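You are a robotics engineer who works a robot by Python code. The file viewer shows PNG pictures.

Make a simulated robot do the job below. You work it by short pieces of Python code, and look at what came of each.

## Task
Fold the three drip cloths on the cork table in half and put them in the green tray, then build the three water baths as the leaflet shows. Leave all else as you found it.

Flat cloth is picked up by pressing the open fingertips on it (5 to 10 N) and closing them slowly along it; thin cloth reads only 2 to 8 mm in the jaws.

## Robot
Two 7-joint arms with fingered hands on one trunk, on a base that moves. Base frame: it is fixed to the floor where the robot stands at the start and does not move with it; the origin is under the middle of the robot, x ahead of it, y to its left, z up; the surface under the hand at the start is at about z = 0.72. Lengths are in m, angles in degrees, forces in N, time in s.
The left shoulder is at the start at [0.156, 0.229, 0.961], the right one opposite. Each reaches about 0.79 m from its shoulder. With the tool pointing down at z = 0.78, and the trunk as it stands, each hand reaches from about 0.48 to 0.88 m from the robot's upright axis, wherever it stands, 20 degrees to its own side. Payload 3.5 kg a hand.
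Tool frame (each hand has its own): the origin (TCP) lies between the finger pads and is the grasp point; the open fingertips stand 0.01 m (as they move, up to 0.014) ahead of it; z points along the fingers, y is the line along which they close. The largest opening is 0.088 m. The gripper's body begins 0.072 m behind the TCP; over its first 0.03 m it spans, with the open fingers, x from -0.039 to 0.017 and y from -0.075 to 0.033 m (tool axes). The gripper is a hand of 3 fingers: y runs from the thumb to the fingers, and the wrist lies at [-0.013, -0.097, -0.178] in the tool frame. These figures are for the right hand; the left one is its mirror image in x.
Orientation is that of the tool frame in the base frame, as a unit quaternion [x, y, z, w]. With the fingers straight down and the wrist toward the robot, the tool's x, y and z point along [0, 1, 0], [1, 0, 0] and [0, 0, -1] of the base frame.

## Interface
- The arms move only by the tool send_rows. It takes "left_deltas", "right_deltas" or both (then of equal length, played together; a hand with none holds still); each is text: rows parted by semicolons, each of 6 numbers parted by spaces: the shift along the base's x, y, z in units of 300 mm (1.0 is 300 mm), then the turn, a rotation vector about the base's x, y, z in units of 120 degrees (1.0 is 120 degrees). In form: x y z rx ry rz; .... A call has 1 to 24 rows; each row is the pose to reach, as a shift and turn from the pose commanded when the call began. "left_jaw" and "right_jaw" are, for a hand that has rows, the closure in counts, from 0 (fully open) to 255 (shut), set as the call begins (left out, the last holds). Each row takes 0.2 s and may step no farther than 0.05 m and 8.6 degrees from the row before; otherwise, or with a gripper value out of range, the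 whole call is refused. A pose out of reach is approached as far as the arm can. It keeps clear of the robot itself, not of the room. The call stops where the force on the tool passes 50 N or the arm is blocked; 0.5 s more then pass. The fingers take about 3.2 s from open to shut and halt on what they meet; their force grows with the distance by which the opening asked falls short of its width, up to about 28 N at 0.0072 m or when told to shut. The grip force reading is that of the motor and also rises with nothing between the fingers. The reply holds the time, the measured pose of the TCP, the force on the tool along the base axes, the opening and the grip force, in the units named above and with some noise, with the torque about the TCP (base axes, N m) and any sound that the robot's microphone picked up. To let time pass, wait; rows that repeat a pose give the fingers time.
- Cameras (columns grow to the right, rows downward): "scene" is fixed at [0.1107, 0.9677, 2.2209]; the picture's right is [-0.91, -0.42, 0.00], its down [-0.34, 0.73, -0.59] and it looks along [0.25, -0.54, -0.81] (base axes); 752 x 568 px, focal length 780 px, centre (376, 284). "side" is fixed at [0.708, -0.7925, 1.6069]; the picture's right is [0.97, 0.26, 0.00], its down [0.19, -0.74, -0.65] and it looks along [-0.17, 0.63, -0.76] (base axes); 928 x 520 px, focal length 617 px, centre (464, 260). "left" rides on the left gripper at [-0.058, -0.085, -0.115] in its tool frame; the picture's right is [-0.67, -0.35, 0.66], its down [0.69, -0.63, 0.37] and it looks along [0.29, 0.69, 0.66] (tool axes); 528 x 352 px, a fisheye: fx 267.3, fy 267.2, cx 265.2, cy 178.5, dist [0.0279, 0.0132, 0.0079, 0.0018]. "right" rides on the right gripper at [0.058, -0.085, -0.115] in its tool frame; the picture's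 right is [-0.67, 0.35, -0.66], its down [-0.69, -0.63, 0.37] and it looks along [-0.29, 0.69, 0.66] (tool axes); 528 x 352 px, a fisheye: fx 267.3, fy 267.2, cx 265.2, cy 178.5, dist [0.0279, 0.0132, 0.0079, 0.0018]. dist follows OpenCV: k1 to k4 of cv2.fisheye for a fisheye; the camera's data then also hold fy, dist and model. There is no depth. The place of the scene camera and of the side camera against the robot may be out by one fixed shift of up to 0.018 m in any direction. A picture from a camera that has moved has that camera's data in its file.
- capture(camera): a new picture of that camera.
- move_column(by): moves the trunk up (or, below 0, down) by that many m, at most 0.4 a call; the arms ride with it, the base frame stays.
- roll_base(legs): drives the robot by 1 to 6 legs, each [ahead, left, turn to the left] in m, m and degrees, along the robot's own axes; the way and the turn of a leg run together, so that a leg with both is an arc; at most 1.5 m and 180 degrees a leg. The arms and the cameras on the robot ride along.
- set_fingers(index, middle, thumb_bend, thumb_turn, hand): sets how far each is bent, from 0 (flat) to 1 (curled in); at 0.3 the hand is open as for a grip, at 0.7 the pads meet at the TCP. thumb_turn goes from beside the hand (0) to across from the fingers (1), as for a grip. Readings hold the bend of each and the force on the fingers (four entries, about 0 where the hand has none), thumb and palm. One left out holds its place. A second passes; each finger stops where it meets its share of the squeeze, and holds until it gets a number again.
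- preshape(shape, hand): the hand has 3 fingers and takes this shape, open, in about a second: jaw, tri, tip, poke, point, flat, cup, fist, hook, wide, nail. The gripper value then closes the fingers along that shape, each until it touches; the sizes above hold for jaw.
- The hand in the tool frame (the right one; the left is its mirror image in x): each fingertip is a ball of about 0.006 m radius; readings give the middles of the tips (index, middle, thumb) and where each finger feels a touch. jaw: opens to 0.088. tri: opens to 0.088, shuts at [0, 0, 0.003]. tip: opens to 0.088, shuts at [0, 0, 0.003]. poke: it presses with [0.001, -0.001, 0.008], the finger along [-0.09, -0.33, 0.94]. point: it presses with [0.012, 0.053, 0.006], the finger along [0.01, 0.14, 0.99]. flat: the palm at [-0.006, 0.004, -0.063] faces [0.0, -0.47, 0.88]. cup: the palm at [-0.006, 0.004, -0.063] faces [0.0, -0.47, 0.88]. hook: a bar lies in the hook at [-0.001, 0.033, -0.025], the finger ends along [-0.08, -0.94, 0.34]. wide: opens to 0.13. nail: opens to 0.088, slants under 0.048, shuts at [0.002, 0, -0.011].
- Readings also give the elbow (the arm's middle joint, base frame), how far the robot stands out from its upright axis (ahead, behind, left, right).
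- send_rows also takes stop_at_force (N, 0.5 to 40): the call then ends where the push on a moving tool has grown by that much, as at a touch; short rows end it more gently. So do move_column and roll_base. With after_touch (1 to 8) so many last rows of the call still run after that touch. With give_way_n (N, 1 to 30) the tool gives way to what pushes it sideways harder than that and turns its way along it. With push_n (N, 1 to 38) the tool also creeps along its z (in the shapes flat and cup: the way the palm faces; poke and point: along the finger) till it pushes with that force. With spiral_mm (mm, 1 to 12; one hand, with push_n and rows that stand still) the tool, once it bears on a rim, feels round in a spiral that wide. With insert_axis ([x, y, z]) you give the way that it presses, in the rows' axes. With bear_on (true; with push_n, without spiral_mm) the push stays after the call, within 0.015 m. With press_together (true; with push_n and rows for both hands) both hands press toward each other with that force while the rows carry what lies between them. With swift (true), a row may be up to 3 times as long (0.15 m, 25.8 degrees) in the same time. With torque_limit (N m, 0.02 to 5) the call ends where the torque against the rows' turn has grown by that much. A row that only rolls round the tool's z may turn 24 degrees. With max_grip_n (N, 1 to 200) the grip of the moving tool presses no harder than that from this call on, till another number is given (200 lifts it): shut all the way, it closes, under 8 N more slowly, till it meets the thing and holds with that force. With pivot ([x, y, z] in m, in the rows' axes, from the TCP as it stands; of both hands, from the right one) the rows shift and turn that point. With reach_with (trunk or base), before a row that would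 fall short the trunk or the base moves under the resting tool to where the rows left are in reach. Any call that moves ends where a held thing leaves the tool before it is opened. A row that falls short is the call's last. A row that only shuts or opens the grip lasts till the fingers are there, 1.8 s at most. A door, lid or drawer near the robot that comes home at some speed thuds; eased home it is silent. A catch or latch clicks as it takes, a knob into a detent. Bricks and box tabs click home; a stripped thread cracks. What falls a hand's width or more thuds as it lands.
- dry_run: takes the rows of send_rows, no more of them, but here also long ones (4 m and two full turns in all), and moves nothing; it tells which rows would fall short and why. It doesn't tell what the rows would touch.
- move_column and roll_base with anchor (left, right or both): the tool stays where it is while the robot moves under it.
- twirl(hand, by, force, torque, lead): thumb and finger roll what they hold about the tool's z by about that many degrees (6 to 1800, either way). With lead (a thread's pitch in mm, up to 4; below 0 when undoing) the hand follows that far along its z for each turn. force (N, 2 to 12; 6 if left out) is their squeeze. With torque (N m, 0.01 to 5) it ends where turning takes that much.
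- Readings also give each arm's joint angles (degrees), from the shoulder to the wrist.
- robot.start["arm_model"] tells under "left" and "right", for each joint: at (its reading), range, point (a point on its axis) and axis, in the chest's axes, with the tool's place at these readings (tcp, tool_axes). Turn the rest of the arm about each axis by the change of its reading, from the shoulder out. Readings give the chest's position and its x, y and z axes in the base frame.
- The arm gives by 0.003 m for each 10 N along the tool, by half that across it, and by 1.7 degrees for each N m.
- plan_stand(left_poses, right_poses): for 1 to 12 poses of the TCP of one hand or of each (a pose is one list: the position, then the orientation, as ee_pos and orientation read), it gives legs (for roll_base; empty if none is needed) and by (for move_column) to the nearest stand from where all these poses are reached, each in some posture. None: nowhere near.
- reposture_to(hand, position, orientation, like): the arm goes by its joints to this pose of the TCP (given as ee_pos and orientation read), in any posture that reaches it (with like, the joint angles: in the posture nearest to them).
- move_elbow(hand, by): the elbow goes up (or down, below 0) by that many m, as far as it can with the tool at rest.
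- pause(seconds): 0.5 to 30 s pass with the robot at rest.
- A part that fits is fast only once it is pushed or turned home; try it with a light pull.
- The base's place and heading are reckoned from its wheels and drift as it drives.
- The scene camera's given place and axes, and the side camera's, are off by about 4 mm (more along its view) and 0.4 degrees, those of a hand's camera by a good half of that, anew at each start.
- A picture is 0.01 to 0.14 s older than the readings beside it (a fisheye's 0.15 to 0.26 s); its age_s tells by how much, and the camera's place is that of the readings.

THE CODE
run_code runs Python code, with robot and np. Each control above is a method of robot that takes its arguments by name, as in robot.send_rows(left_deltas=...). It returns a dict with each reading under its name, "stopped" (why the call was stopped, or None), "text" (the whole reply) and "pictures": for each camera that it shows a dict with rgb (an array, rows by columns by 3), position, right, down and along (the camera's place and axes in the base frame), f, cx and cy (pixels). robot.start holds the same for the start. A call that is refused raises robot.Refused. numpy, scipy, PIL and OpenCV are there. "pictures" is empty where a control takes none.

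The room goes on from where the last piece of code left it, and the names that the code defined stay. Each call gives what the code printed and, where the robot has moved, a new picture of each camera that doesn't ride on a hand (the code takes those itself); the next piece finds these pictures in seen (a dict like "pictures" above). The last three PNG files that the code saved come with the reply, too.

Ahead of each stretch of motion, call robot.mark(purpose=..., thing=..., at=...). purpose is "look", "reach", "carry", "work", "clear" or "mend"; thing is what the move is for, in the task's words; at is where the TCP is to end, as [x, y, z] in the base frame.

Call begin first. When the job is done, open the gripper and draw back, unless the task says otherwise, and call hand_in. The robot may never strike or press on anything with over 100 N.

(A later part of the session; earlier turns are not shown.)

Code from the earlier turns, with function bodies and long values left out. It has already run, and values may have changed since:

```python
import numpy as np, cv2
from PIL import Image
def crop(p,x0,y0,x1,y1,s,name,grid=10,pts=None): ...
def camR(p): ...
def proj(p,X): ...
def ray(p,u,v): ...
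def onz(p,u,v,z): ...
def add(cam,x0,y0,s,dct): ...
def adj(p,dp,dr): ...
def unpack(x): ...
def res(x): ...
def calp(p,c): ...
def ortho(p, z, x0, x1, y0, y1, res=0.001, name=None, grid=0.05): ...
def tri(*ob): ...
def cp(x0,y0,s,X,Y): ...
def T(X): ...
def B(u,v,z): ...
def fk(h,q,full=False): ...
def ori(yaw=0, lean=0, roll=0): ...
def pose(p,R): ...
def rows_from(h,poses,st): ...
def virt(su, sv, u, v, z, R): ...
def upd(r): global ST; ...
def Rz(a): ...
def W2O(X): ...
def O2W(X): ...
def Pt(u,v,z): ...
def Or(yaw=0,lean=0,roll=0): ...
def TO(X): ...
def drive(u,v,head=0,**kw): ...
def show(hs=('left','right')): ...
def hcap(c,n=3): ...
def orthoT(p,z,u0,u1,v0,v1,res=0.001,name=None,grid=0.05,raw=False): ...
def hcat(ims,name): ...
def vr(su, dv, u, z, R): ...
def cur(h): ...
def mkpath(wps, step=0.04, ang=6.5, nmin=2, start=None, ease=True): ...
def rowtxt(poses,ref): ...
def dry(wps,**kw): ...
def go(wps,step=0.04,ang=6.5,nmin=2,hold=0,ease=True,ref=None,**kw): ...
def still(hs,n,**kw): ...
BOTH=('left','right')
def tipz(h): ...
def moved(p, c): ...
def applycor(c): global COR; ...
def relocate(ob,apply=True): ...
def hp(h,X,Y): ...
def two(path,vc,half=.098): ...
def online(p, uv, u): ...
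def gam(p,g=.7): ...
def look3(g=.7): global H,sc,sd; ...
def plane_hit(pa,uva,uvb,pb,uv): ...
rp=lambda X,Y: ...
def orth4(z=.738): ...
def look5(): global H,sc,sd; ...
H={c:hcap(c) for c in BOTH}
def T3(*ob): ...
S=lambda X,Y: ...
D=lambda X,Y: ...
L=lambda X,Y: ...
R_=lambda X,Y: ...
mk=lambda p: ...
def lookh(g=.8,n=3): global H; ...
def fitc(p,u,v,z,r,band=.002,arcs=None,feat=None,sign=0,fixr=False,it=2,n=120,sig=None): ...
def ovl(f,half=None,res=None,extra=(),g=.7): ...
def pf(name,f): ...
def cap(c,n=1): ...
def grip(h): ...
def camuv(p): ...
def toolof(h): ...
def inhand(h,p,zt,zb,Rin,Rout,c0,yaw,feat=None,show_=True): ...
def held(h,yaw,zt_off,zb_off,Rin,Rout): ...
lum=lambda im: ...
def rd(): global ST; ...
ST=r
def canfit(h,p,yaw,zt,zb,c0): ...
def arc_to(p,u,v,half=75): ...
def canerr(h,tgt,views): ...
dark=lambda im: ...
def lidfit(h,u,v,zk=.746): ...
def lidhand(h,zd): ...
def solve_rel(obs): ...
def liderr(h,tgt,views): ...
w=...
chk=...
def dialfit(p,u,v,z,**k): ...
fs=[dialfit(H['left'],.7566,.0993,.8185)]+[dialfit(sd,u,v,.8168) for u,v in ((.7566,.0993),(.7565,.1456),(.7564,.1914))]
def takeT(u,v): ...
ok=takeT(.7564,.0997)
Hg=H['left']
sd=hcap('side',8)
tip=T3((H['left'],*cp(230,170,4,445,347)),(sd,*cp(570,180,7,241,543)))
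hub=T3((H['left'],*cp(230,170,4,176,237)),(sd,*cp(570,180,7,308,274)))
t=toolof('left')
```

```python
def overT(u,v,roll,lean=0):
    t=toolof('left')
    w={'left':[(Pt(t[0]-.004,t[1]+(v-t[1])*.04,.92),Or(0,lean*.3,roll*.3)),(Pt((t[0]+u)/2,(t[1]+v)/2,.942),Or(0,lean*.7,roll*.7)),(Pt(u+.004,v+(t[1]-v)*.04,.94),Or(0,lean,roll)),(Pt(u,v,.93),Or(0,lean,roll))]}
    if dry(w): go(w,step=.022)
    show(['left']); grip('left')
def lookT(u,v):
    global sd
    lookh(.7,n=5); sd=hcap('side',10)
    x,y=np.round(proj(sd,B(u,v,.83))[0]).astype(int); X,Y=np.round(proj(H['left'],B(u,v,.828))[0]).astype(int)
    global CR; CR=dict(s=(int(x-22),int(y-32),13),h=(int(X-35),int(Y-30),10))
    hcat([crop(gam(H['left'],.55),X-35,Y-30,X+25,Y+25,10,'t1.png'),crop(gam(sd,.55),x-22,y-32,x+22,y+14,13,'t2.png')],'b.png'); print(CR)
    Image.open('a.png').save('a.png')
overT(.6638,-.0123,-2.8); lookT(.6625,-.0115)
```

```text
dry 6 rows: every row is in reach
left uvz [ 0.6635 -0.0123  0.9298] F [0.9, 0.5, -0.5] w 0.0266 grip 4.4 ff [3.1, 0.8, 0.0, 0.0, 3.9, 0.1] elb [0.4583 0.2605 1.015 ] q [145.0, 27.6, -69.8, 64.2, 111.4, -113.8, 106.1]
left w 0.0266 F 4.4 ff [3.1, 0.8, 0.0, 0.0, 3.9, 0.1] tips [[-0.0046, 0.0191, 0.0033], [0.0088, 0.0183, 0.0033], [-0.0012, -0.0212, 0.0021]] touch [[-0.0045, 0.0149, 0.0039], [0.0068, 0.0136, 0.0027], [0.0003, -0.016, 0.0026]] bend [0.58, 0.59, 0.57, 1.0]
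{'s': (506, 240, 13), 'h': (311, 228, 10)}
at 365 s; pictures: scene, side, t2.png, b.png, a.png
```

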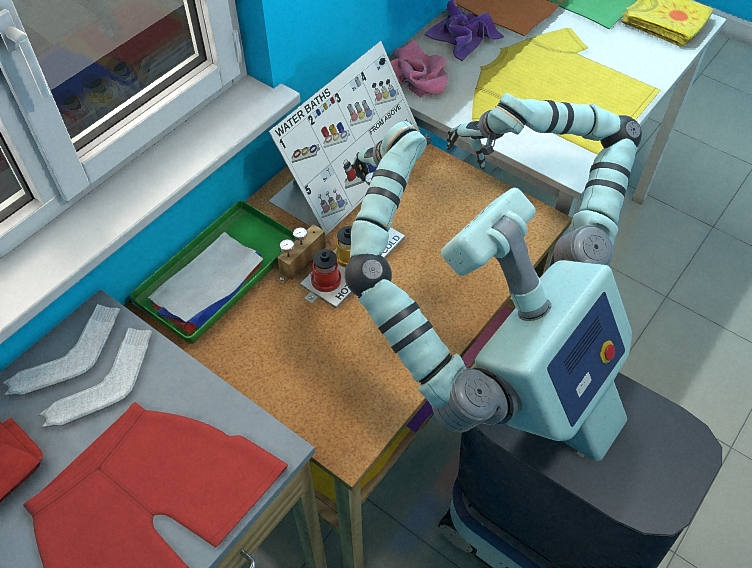

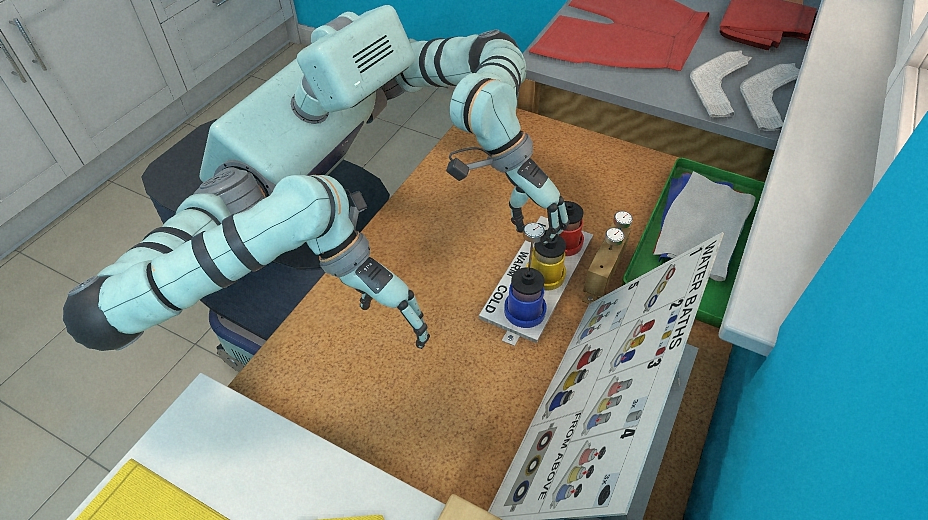

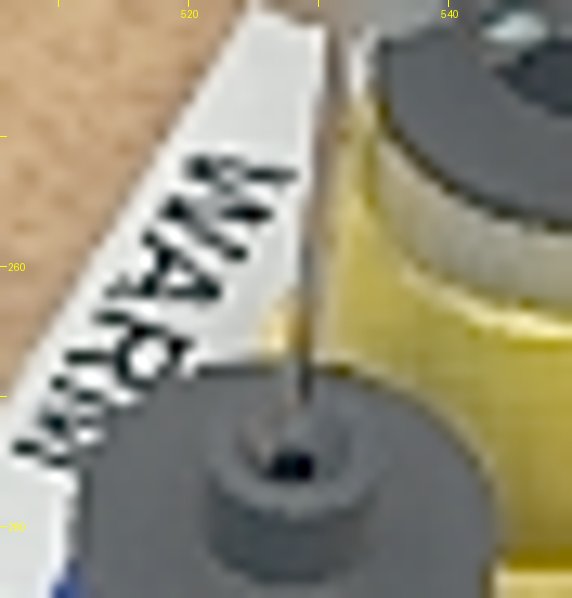

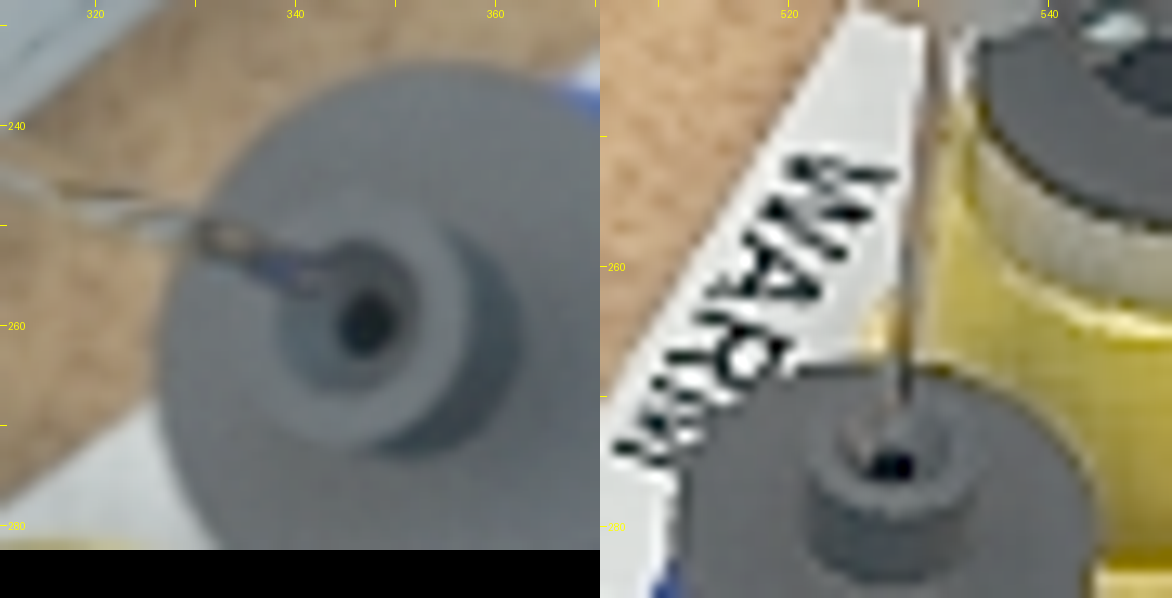

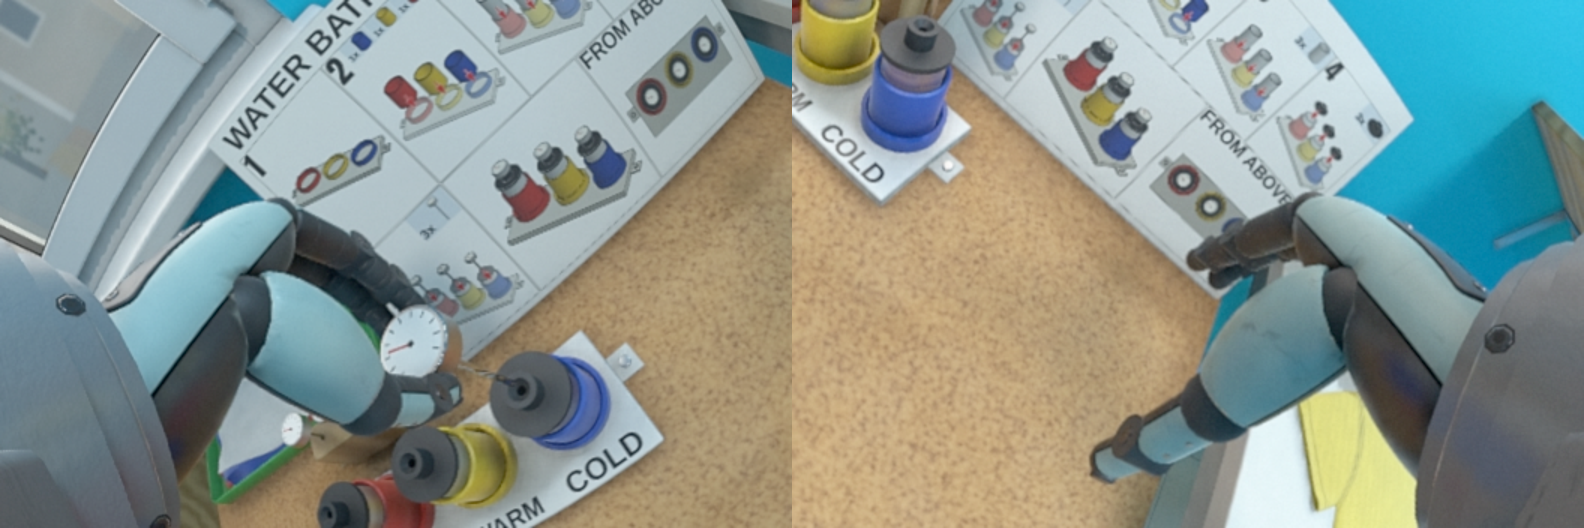

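```python
def relT(tiph,tips,holeh,holes):
    a=T3((H['left'],*cp(*CR['h'],*tiph)),(sd,*cp(*CR['s'],tips[0]-600,tips[1])))
    b=T3((H['left'],*cp(*CR['h'],*holeh)),(sd,*cp(*CR['s'],holes[0]-600,holes[1])))
    e=T(a)-T(b); print('tip-hole',e,'tip-tcp',T(a)-toolof('left')); return e
e=relT((323,278),(894,410),(367,325),(892,466))
e2=relT((323,278),(894,410),(349,316),(893,442))
```

```text
[ 0.6628 -0.0129  0.8354] [np.float64(0.7), np.float64(0.7)]
[ 0.6624 -0.0103  0.8211] [np.float64(0.5), np.float64(0.5)]
tip-hole [ 0.0004 -0.0026  0.0143] tip-tcp [-0.0007 -0.0006 -0.0944]
[ 0.6628 -0.0129  0.8354] [np.float64(0.7), np.float64(0.7)]
[ 0.6622 -0.0106  0.8261] [np.float64(0.5), np.float64(0.5)]
tip-hole [ 0.0006 -0.0023  0.0093] tip-tcp [-0.0007 -0.0006 -0.0944]
at 365 s; pictures: none, as the robot has not moved
```

```python
c=toolof('left')[:2]+[-.0004,.0014]
r=go({'left':[(Pt(*c,.926),Or(0,0,-2.2)),(Pt(*c,.895),Or(0,0,-2.2))]},step=.005,stop_at_force=5)
show(['left']); grip('left'); lookT(.6625,-.0115)
```

```text
left uvz [ 0.6636 -0.0108  0.8952] F [1.2, 0.8, 0.1] w 0.0269 grip 5.3 ff [2.9, 1.0, 0.1, 0.0, 3.8, 0.0] elb [0.4682 0.2726 0.998 ] q [141.3, 29.2, -70.8, 70.1, 108.4, -111.1, 108.2]
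left w 0.0269 F 5.3 ff [2.9, 1.0, 0.1, 0.0, 3.8, 0.0] tips [[-0.0046, 0.0191, 0.0033], [0.0088, 0.0183, 0.0033], [0.0003, -0.0202, 0.0019]] touch [[-0.0054, 0.0151, 0.0036], [0.0069, 0.0146, 0.0027], [0.0, -0.0162, 0.0036]] bend [0.58, 0.59, 0.57, 1.0]
{'s': (506, 240, 13), 'h': (295, 220, 10)}
at 371 s; pictures: scene, side, t2.png, b.png, a.png
```

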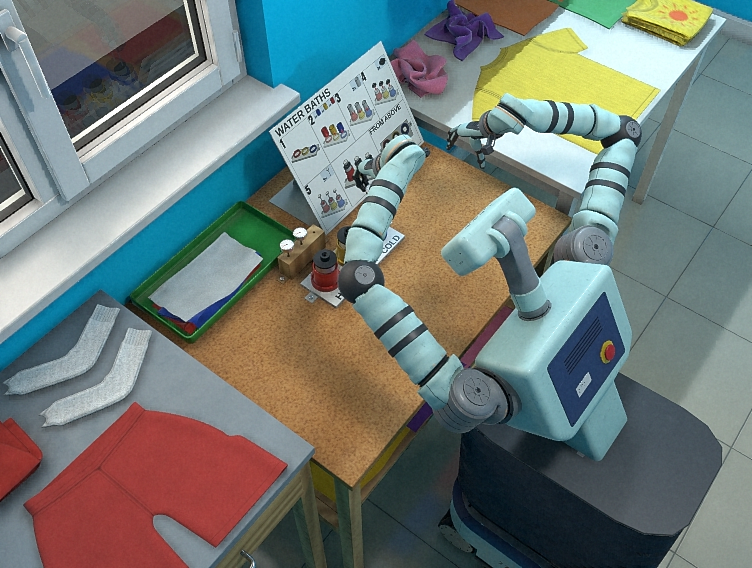

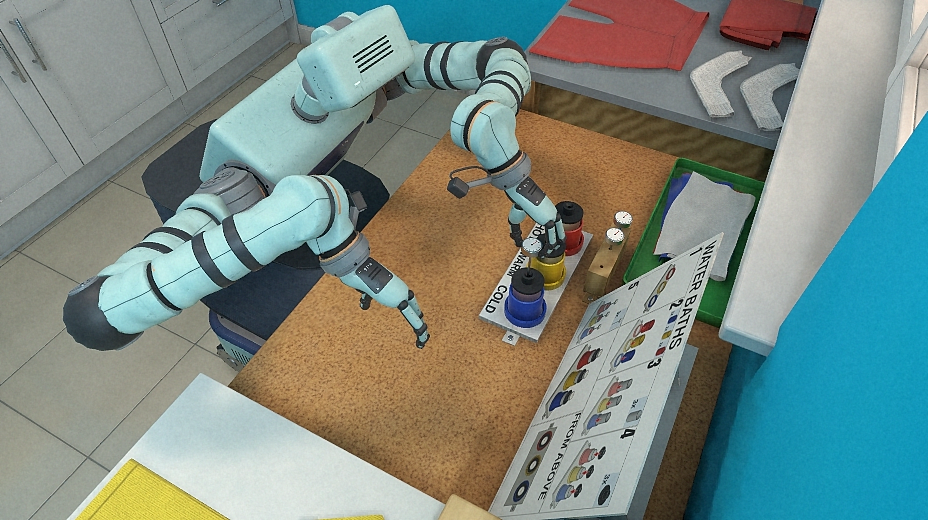

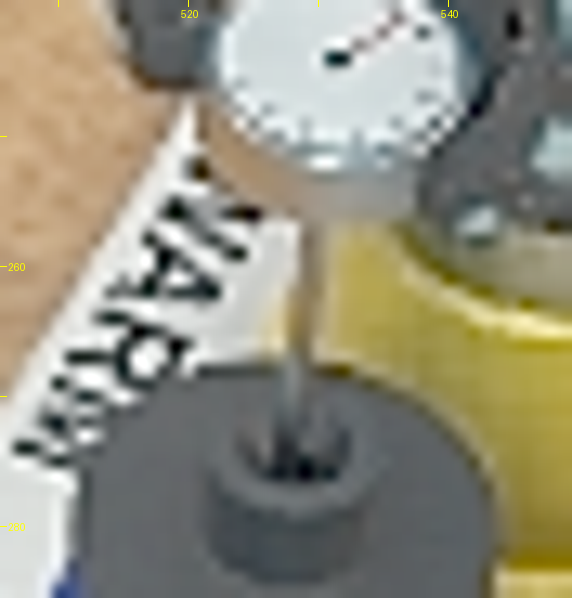

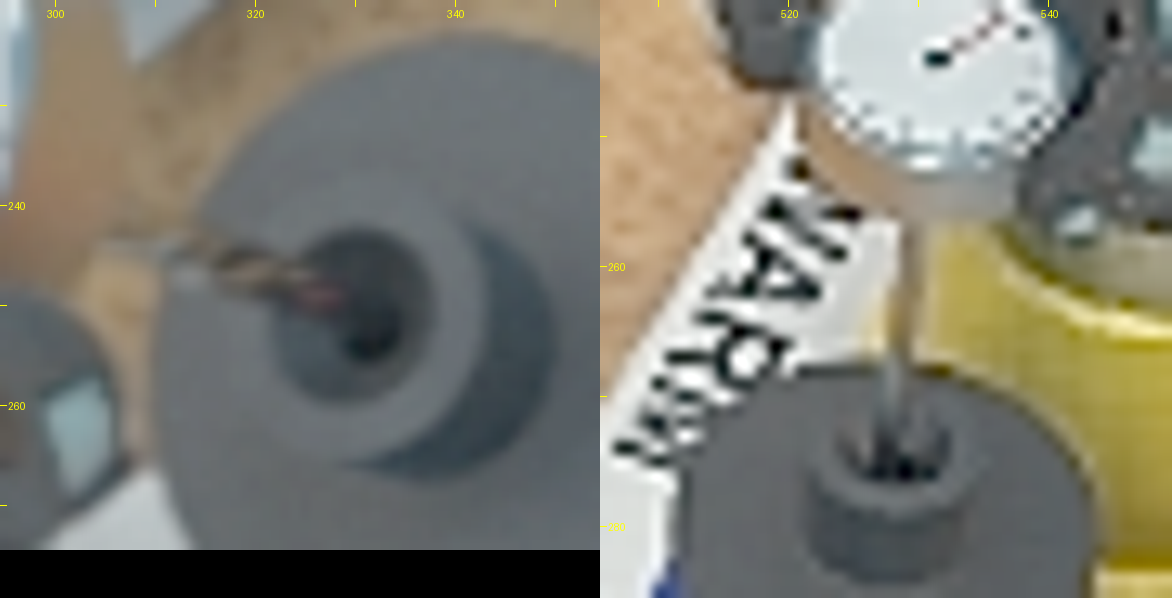

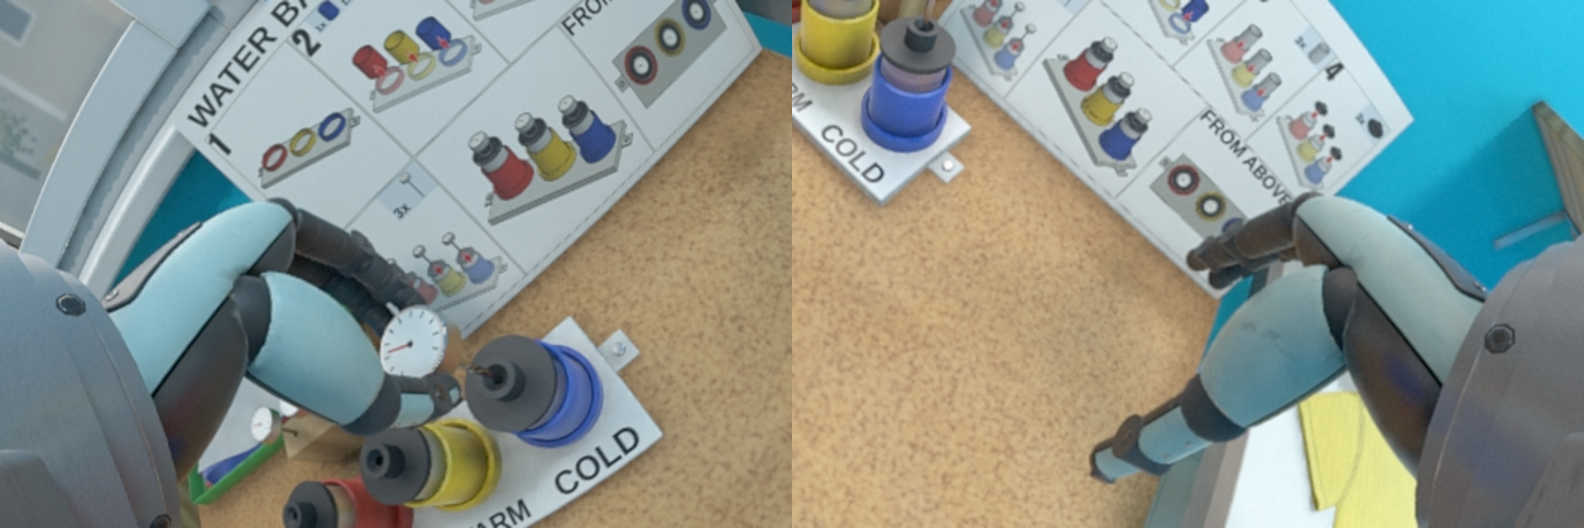

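```python
print(toolof('left'))
```

```text
[ 0.6636 -0.0108  0.8952]
at 371 s; pictures: none, as the robot has not moved
```

```python
robot.mark(purpose='carry',thing='thermometer',at=[float(x) for x in Pt(.6636,-.0108,.831)])
r=go({'left':[(Pt(.6636,-.0108,.831),Or(0,0,-2.2))]},step=.005,stop_at_force=5)
print(r.get('stopped')); show(['left']); grip('left')
lookT(.6625,-.0108)
```

```text
None
left uvz [ 0.663  -0.01    0.8301] F [0.3, -0.3, -1.1] w 0.0231 grip 4.6 ff [1.3, 0.1, 0.0, 0.1, 1.0, 0.0] elb [0.4805 0.2831 0.967 ] q [135.2, 30.0, -73.4, 77.3, 102.4, -106.9, 111.8]
left w 0.0231 F 4.6 ff [1.3, 0.1, 0.0, 0.1, 1.0, 0.0] tips [[-0.0041, 0.0157, 0.0025], [0.0089, 0.0162, 0.0032], [-0.0008, -0.0155, 0.0019]] touch [[-0.0039, 0.014, -0.002], None, [-0.0008, -0.0117, -0.0045]] bend [0.61, 0.61, 0.6, 1.0]
{'s': (507, 240, 13), 'h': (245, 198, 10)}
at 377 s; pictures: scene, side, t2.png, b.png, a.png
```

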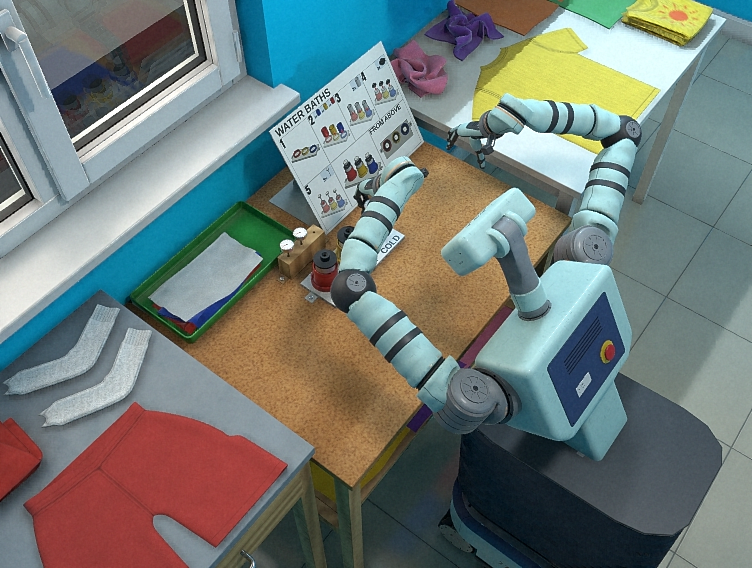

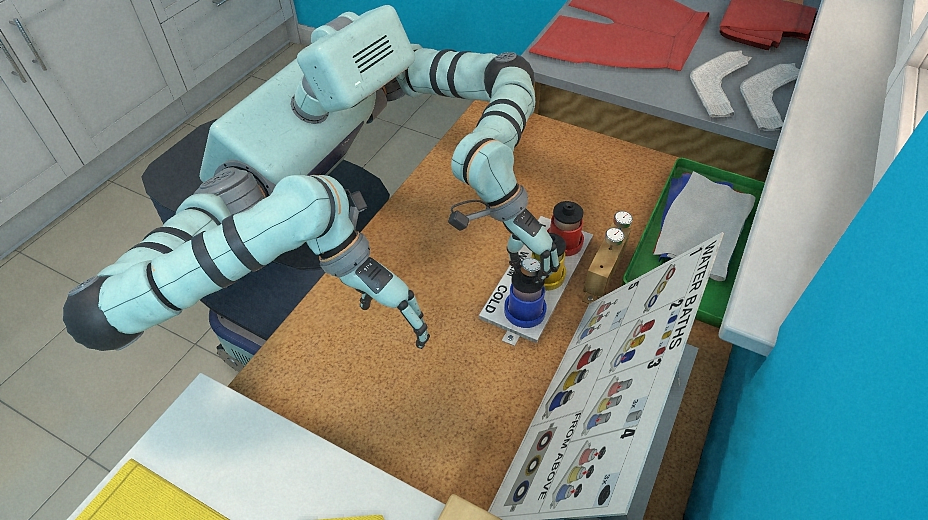

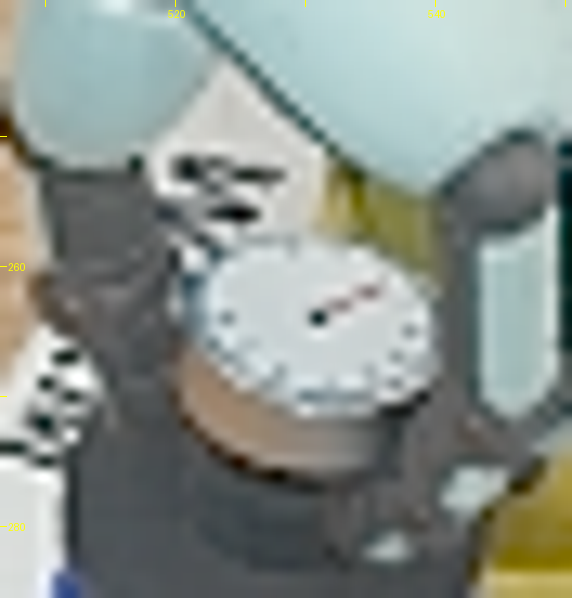

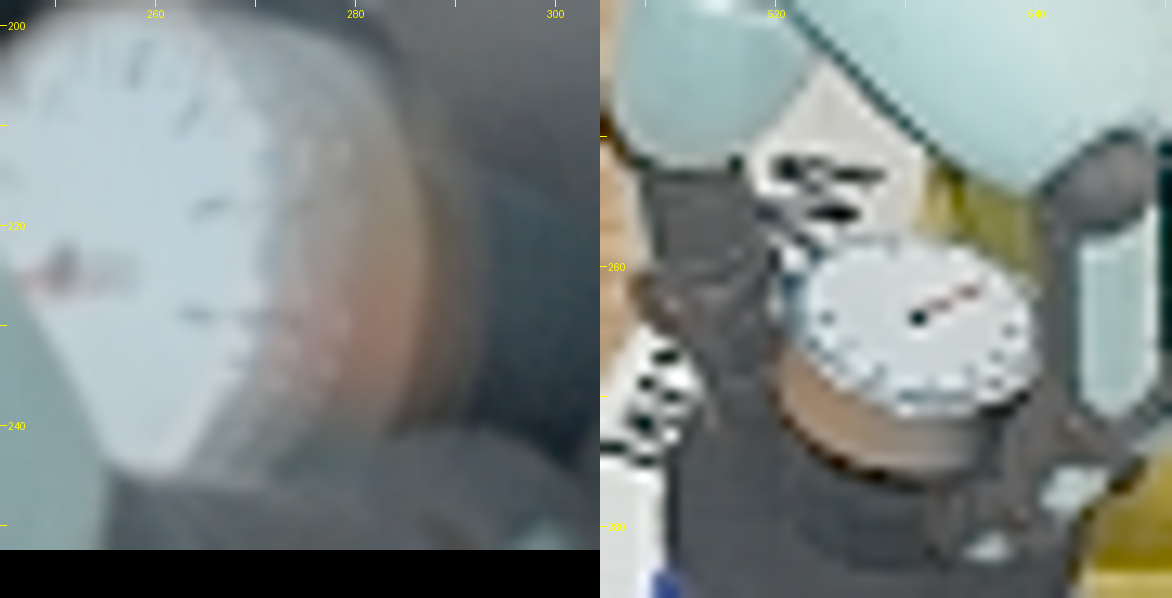

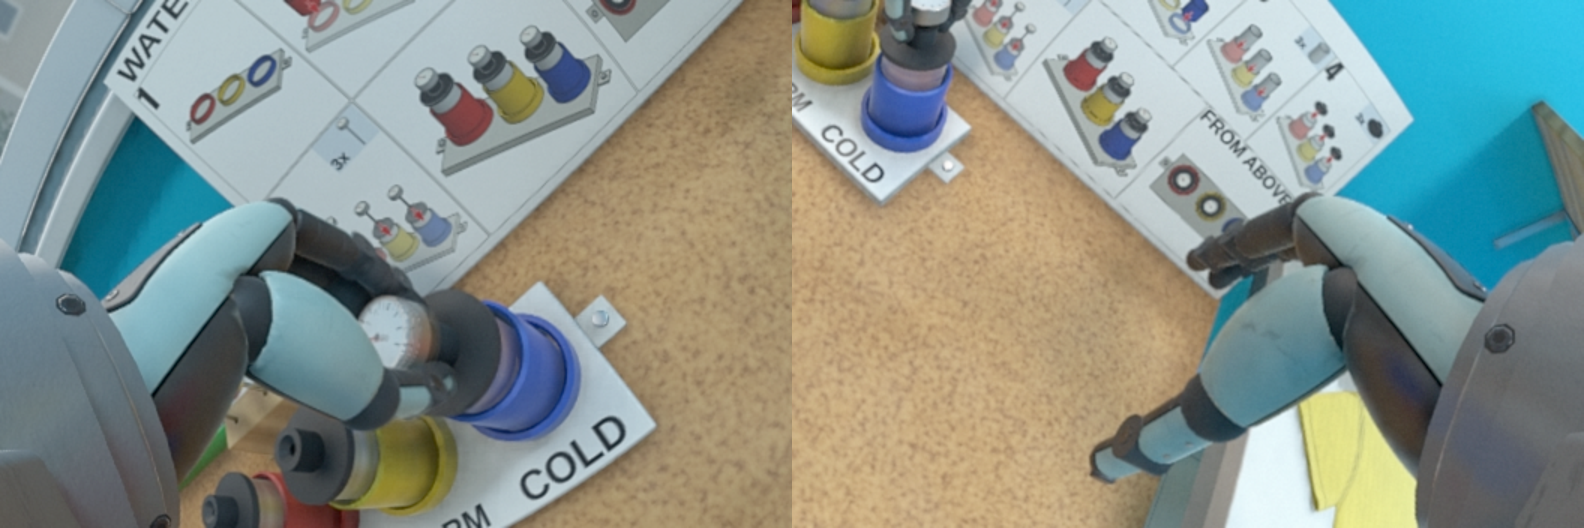

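```python
robot.mark(purpose='clear',thing='thermometer',at=[float(x) for x in Pt(.663,-.0108,.862)])
r=still(['left'],3,left_jaw=115); show(['left']); grip('left')
robot.mark(purpose='reach',thing='thermometer',at=[float(x) for x in Pt(.7563,.1452,.8162)])
w={'left':[(Pt(.663,-.0105,.86),Or(0,0,-1.5)),(Pt(.667,.01,.875),Or(0,0,-1)),(Pt(.70,.10,.878),Or(0,0)),(Pt(.7443,.1442,.86),Or(0,0))]}
if ST['left_width']>.04 and dry(w):
    go(w,step=.025); show(['left'])
    lookh(.8,n=5)
    print(dialfit(H['left'],.7563,.1462,.8185))
    print(dialfit(H['left'],.7564,.1918,.8185))
```

```text
.0, 0.0, 0.0, 0.1, 0.1, 0.1] elb [0.4767 0.379  0.957 ] q [129.1, 47.4, -66.8, 74.8, 100.3, -103.6, 88.6]
{'u': np.float64(0.7567452882860384), 'v': np.float64(0.14570306136289662), 'r': np.float64(0.01554397680694889), 'z': 0.8185, 'inl': 75, 'n': 90, 'pts': array([[0.77228921, 0.14570059],
       [0.77225133, 0.14678533],
       [0.77193982, 0.14783695],
       [0.77175376, 0.14889211],
       [0.77159069, 0.14995929],
       [0.77144537, 0.15105334],
       [0.77094481, 0.1520255 ],
       [0.77055729, 0.153048  ],
       [0.76984149, 0.15388805],
       [0.76923845, 0.1547821 ],
       [0.7685745 , 0.15563191],
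       [0.76778096, 0.15636386],
       [0.76721097, 0.15733109],
       [0.76662043, 0.15834847],
       [0.76565816, 0.15892406],
       [0.76471401, 0.15951403],
       [0.76373101, 0.1600367 ],
       [0.76271394, 0.16048953],
       [0.76166776, 0.16087031],
       [0.76057338, 0.16108015],
       [0.75947385, 0.16121169],
       [0.75839564, 0.16146414],
       [0.7572885 , 0.16144138],
       [0.75618914, 0.16144138],
       [0.75509246, 0.16136469],
       [0.75400379, 0.16121169],
       [0.75295265, 0.16088609],
       [0.75184078, 0.1607752 ],
       [0.75080116, 0.16039681],
       [0.7498343 , 0.15985694],
       [0.74901363, 0.15908102],
       [0.74804315, 0.15859244],
       [0.74722661, 0.15787566],
       [0.74646741, 0.15710815],
       [0.74576861, 0.1562944 ],
       [0.74497974, 0.15556763],
       [0.74423919, 0.1547821 ],
       [0.74372095, 0.15383505],
       [0.74327353, 0.15286021],
       [0.74271554, 0.15194415],
       [0.74231417, 0.15095073],
       [0.74207921, 0.14990416],
       [0.7419195 , 0.14885053],
       [0.74173587, 0.14780911],
       [0.74152558, 0.1467644 ],
       [0.74138843, 0.14570059],
       [0.74152558, 0.14463677],
       [0.74163685, 0.14357814],
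       [0.74152825, 0.14246748],
       [0.7413102 , 0.1412765 ],
       [0.74128051, 0.14007422],
       [0.74216742, 0.13921298],
       [0.74283205, 0.13830623],
       [0.74355134, 0.13746014],
       [0.74423919, 0.13661908],
       [0.74497974, 0.13583355],
       [0.74548087, 0.13482891],
       [0.74633358, 0.1341444 ],
       [0.74704191, 0.13328911],
       [0.74765172, 0.13222841],
       [0.74851363, 0.13145413],
       [0.74948361, 0.1308252 ],
       [0.75050147, 0.13026262],
       [0.75174808, 0.13034066],
       [0.75288007, 0.13022399],
       [0.75400379, 0.13018948],
       [0.75510291, 0.13013593],
       [0.75618565, 0.12985986],
       [0.7572885 , 0.12995979],
       [0.75836428, 0.13023539],
       [0.75943912, 0.13038645],
       [0.7605008 , 0.13061211],
       [0.76157506, 0.13081618],
       [0.76260156, 0.1311898 ],
       [0.76355566, 0.13172399],
       [0.76456401, 0.13214695],
       [0.76549041, 0.13272583],
       [0.76625103, 0.13352552],
       [0.76701023, 0.13429303],
       [0.76778096, 0.13503731],
       [0.7684979 , 0.13583355],
       [0.76915754, 0.13667786],
       [0.7699263 , 0.13746014],
       [0.77055729, 0.13835318],
       [0.7707621 , 0.13945702],
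       [0.77116347, 0.14045045],
       [0.77139843, 0.14149701],
       [0.77165595, 0.14252985],
       [0.77184079, 0.14357814],
       [0.77205181, 0.1446298 ]]), 'p': {'position': array([ 0.66154107, -0.06042419,  0.97425651]), 'right': array([-0.48367721, -0.57769958, -0.65751011]), 'down': array([-0.4642316 ,  0.80618077, -0.36682637]), 'along': array([ 0.74198745,  0.12781141, -0.65811767]), 'f': 267.3, 'cx': 265.2, 'cy': 178.5, 'fy': 267.2, 'dist': array([0.0279, 0.0132, 0.0079, 0.0018]), 'model': 'fisheye', 'age_s': 0.239, 'rgb': array([[[ 73,  91, 102],
        [ 72,  90, 102],
        [ 70,  89, 102],
        ...,
        [111, 120, 118],
        [ 86,  97, 104],
        [ 56,  67,  80]],

       [[ 74,  94, 105],
        [ 73,  92, 104],
        [ 71,  91, 103],
        ...,
        [106, 115, 108],
        [ 99, 110, 114],
        [ 71,  83,  92]],

       [[ 78,  97, 108],
        [ 74,  94, 105],
        [ 72,  92, 104],
        ...,
        [100, 106,  93],
        [106, 117, 114],
        [ 87, 100, 104]],

       ...,

       [[ 55,  55,  57],
        [ 56,  58,  57],
        [ 56,  58,  58],
        ...,
        [171, 188, 191],
        [160, 174, 176],
        [145, 156, 158]],

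       [[ 55,  55,  56],
        [ 54,  56,  55],
        [ 55,  56,  57],
        ...,
        [154, 168, 170],
        [139, 150, 148],
        [120, 127, 122]],

       [[ 53,  54,  55],
        [ 53,  55,  55],
        [ 55,  57,  56],
        ...,
        [135, 146, 145],
        [108, 113, 106],
        [ 95,  94,  82]]], shape=(352, 528, 3), dtype=uint8), 'name': 'left', 'sd': array([8.00000000e-05, 4.00000000e-05, 4.89897949e-05])}}
{'u': np.float64(0.7564494685042267), 'v': np.float64(0.19145853277224287), 'r': np.float64(0.015636001438655223), 'z': 0.8185, 'inl': 34, 'n': 90, 'pts': array([[0.77293512, 0.19151372],
       [0.77299479, 0.19266865],
       [0.77078153, 0.19788186],
       [0.76662025, 0.20277731],
       [0.7664255 , 0.20424534],
       [0.75375971, 0.20693252],
       [0.75273916, 0.20651125],
       [0.75173299, 0.20611877],
       [0.75083814, 0.20547401],
       [0.74992189, 0.20495668],
       [0.74925013, 0.20403355],
       [0.7459352 , 0.2032232 ],
       [0.74203639, 0.19919271],
       [0.74263217, 0.19767849],
       [0.74289365, 0.19645819],
       [0.7399839 , 0.19383188],
       [0.74036116, 0.19264075],
       [0.7408218 , 0.19151372],
       [0.74076019, 0.19041459],
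       [0.74077612, 0.1893069 ],
       [0.74389286, 0.18236974],
       [0.75031369, 0.17625537],
       [0.75148578, 0.17614782],
       [0.75266658, 0.1762251 ],
       [0.75379444, 0.17629188],
       [0.75487325, 0.17624119],
       [0.75593903, 0.17606648],
       [0.75702138, 0.17596654],
       [0.75811503, 0.17594283],
       [0.75921458, 0.17599644],
       [0.76029034, 0.1762251 ],
       [0.76134754, 0.17652825],
       [0.76241847, 0.17681168],
       [0.76342957, 0.17726185],
       [0.76435679, 0.17786805],
       [0.76517764, 0.17861666],
       [0.76611767, 0.1791761 ],
       [0.7668879 , 0.17995287],
       [0.76759705, 0.18077662],
       [0.76831895, 0.18157837],
       [0.76898316, 0.18242852],
       [0.76958645, 0.18332294],
       [0.77021418, 0.18421031],
       [0.77087289, 0.18510491],
       [0.77119091, 0.18615883],
       [0.77143248, 0.18722572],
       [0.77198862, 0.18821693],
       [0.77218081, 0.1893069 ],
       [0.77249601, 0.19039366]]), 'p': {'position': array([ 0.66154107, -0.06042419,  0.97425651]), 'right': array([-0.48367721, -0.57769958, -0.65751011]), 'down': array([-0.4642316 ,  0.80618077, -0.36682637]), 'along': array([ 0.74198745,  0.12781141, -0.65811767]), 'f': 267.3, 'cx': 265.2, 'cy': 178.5, 'fy': 267.2, 'dist': array([0.0279, 0.0132, 0.0079, 0.0018]), 'model': 'fisheye', 'age_s': 0.239, 'rgb': array([[[ 73,  91, 102],
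        [ 72,  90, 102],
        [ 70,  89, 102],
        ...,
        [111, 120, 118],
        [ 86,  97, 104],
        [ 56,  67,  80]],

       [[ 74,  94, 105],
        [ 73,  92, 104],
        [ 71,  91, 103],
        ...,
        [106, 115, 108],
        [ 99, 110, 114],
        [ 71,  83,  92]],

       [[ 78,  97, 108],
        [ 74,  94, 105],
        [ 72,  92, 104],
        ...,
        [100, 106,  93],
        [106, 117, 114],
        [ 87, 100, 104]],

       ...,

       [[ 55,  55,  57],
        [ 56,  58,  57],
        [ 56,  58,  58],
        ...,
        [171, 188, 191],
        [160, 174, 176],
        [145, 156, 158]],

       [[ 55,  55,  56],
        [ 54,  56,  55],
        [ 55,  56,  57],
        ...,
        [154, 168, 170],
        [139, 150, 148],
        [120, 127, 122]],

       [[ 53,  54,  55],
        [ 53,  55,  55],
        [ 55,  57,  56],
        ...,
        [135, 146, 145],
        [108, 113, 106],
        [ 95,  94,  82]]], shape=(352, 528, 3), dtype=uint8), 'name': 'left', 'sd': array([8.00000000e-05, 4.00000000e-05, 4.89897949e-05])}}
at 382 s; pictures: scene, side, a.png
```

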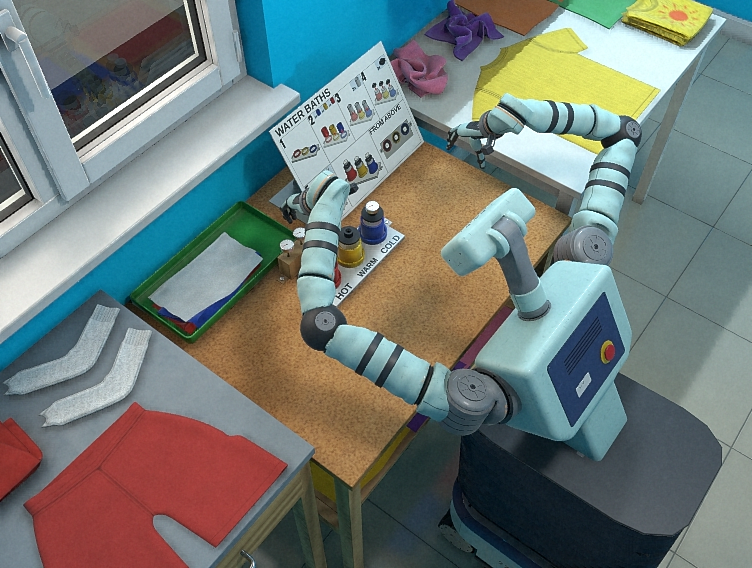

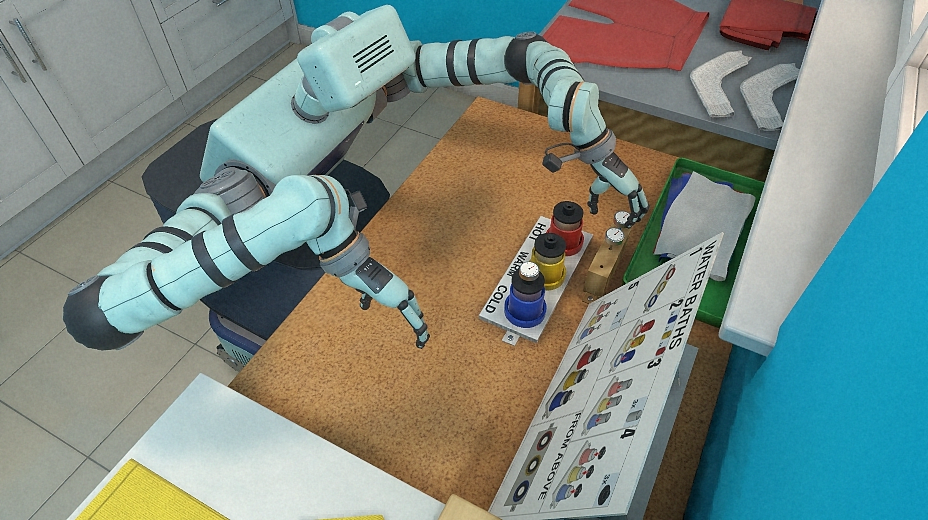

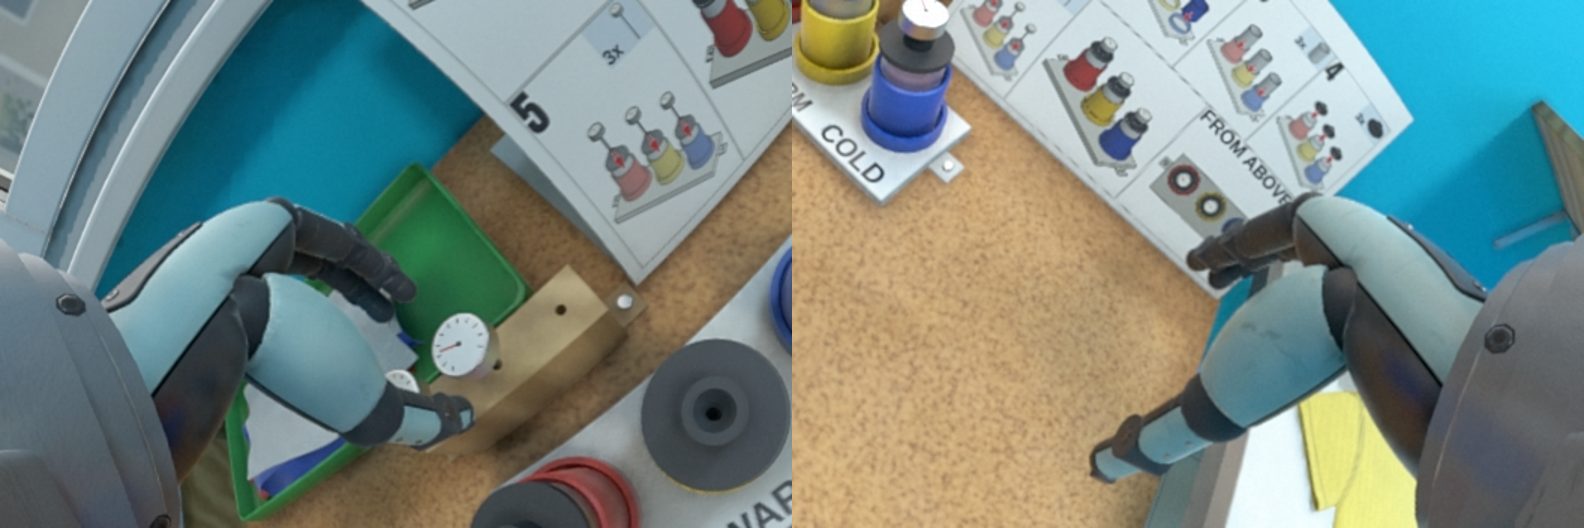

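```python
ok=takeT(.7567,.1457); print(ok)
if ok:
    robot.mark(purpose='carry',thing='thermometer',at=[float(x) for x in Pt(.664,.079,.835)])
    r=go({'left':[(Pt(.7567,.1447,.895),Or(0,0))]},step=.014); show(['left']); grip('left')
lookh(.7,n=5); sd=hcap('side',10)
x,y=np.round(proj(sd,B(.7567,.1457,.84))[0]).astype(int); X,Y=np.round(proj(H['left'],B(.7567,.1457,.81))[0]).astype(int)
CR=dict(s=(int(x-22),int(y-35),10),h=(int(X-45),int(Y-30),10))
hcat([crop(gam(H['left'],.55),X-45,Y-30,X+15,Y+30,10,'t1.png'),crop(gam(sd,.55),x-22,y-35,x+22,y+35,10,'t2.png')],'b.png'); print(CR)
```

```text
left uvz [0.7565 0.1436 0.8167] F [0.8, 0.1, 0.9] w 0.0469 grip 0.0 ff [0.0, 0.0, 0.1, 0.0, 0.1, 0.0] elb [0.4818 0.3789 0.933 ] q [124.6, 46.3, -67.4, 74.9, 94.7, -98.7, 87.4]
left uvz [0.7566 0.1438 0.8167] F [0.4, 0.2, 0.8] w 0.0269 grip 4.9 ff [2.6, 1.1, 0.0, 0.1, 4.1, 0.0] elb [0.4818 0.3789 0.933 ] q [124.6, 46.3, -67.4, 74.9, 94.7, -98.8, 87.4]
left w 0.0269 F 4.9 ff [2.6, 1.1, 0.0, 0.1, 4.1, 0.0] tips [[-0.0049, 0.0199, 0.0028], [0.0092, 0.0198, 0.0033], [0.0006, -0.019, 0.0026]] touch [[-0.0045, 0.0163, 0.0033], [0.0073, 0.016, 0.0035], [0.0001, -0.0149, 0.0031]] bend [0.57, 0.58, 0.59, 1.0]
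True
left uvz [0.7567 0.1448 0.8944] F [-0.1, 0.7, -0.6] w 0.0269 grip 5.5 ff [3.2, 1.2, 0.1, 0.0, 4.2, 0.0] elb [0.4763 0.3596 0.971 ] q [132.4, 44.2, -64.7, 65.5, 102.3, -105.9, 83.0]
left w 0.0269 F 5.5 ff [3.2, 1.2, 0.1, 0.0, 4.2, 0.0] tips [[-0.0049, 0.0199, 0.0028], [0.0087, 0.0193, 0.0032], [-0.0004, -0.0186, 0.0026]] touch [[-0.0047, 0.0164, 0.0032], [0.0073, 0.0154, 0.0029], [0.0005, -0.0148, 0.003]] bend [0.57, 0.58, 0.59, 1.0]
{'s': (595, 190, 10), 'h': (295, 221, 10)}
at 391 s; pictures: scene, side, t1.png, t2.png, b.png
```

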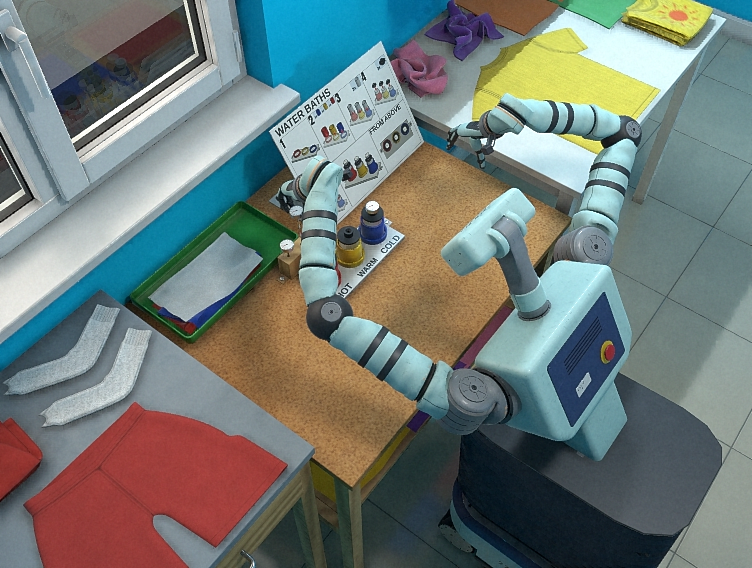

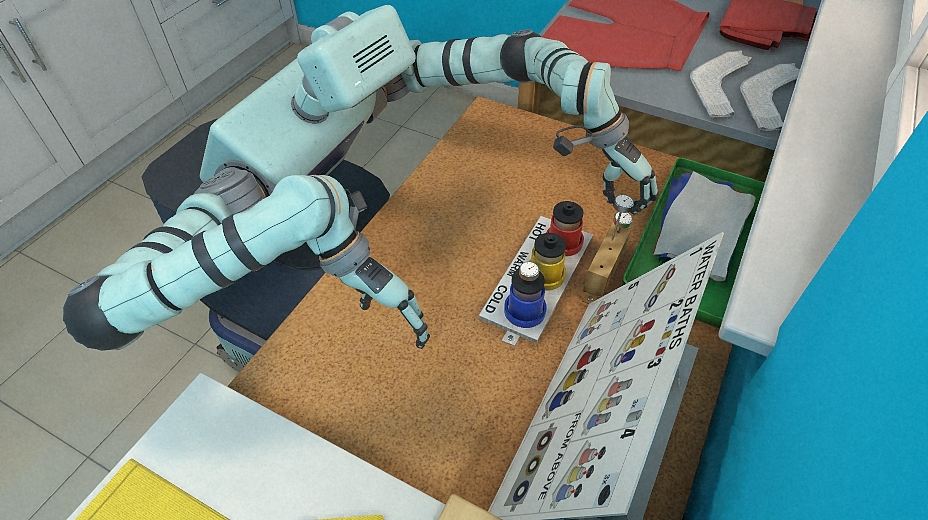

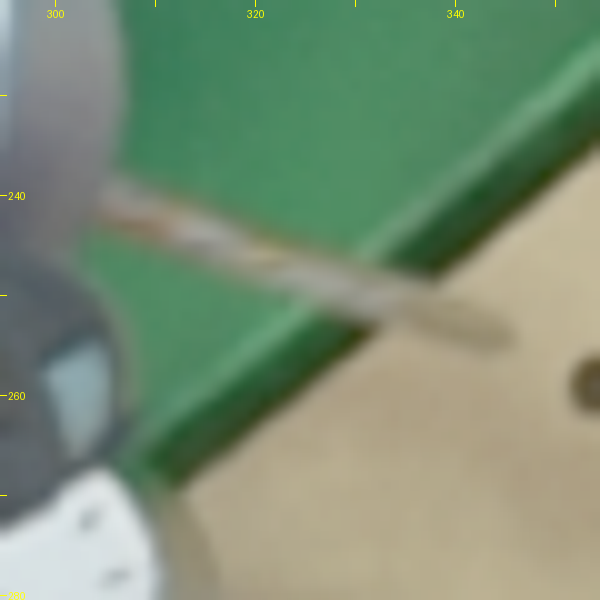

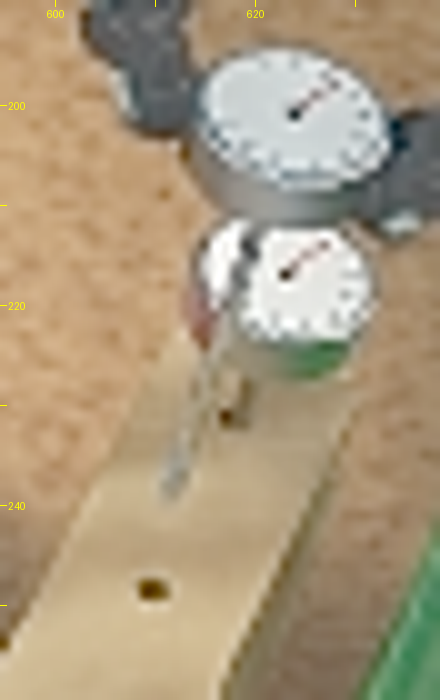

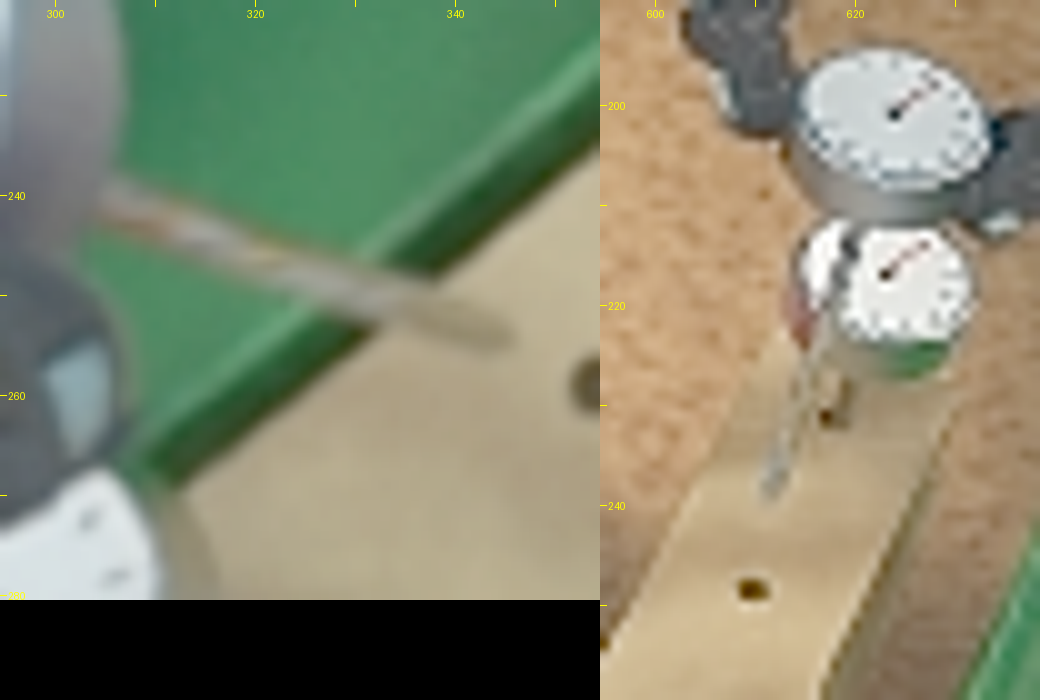

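```python
a=T3((H['left'],*cp(*CR['h'],505,338)),(sd,*cp(*CR['s'],171,491)))
b=T3((H['left'],*cp(*CR['h'],597,387)),(sd,*cp(*CR['s'],152,589)))
print(T(a),T(b),T(a)-T(b),T(a)-toolof('left'))
```

```text
[0.7538 0.1452 0.8043] [np.float64(0.1), np.float64(0.1)]
[0.7549 0.1479 0.7764] [np.float64(0.4), np.float64(0.4)]
[0.7538 0.1452 0.8043] [0.7549 0.1479 0.7764] [-0.0011 -0.0027  0.0279] [-0.0029  0.0004 -0.0901]
at 391 s; pictures: none, as the robot has not moved
```

```python
overT(.6652,.079,0.5)
lookT(.664,.079)
```

```text
dry 5 rows: every row is in reach
left uvz [0.6655 0.0798 0.93  ] F [0.3, 0.5, 0.2] w 0.0273 grip 4.7 ff [2.8, 1.1, 0.0, 0.0, 3.9, 0.1] elb [0.4631 0.3429 1.013 ] q [141.6, 42.9, -68.9, 79.6, 115.1, -117.6, 105.6]
left w 0.0273 F 4.7 ff [2.8, 1.1, 0.0, 0.0, 3.9, 0.1] tips [[-0.0049, 0.0199, 0.0028], [0.0087, 0.0193, 0.0032], [0.0005, -0.0191, 0.0035]] touch [[-0.0044, 0.0155, 0.0031], [0.0069, 0.015, 0.0026], [-0.0004, -0.0152, 0.0033]] bend [0.58, 0.58, 0.58, 1.0]
{'s': (529, 204, 13), 'h': (317, 223, 10)}
at 398 s; pictures: scene, side, t2.png, b.png, a.png
```

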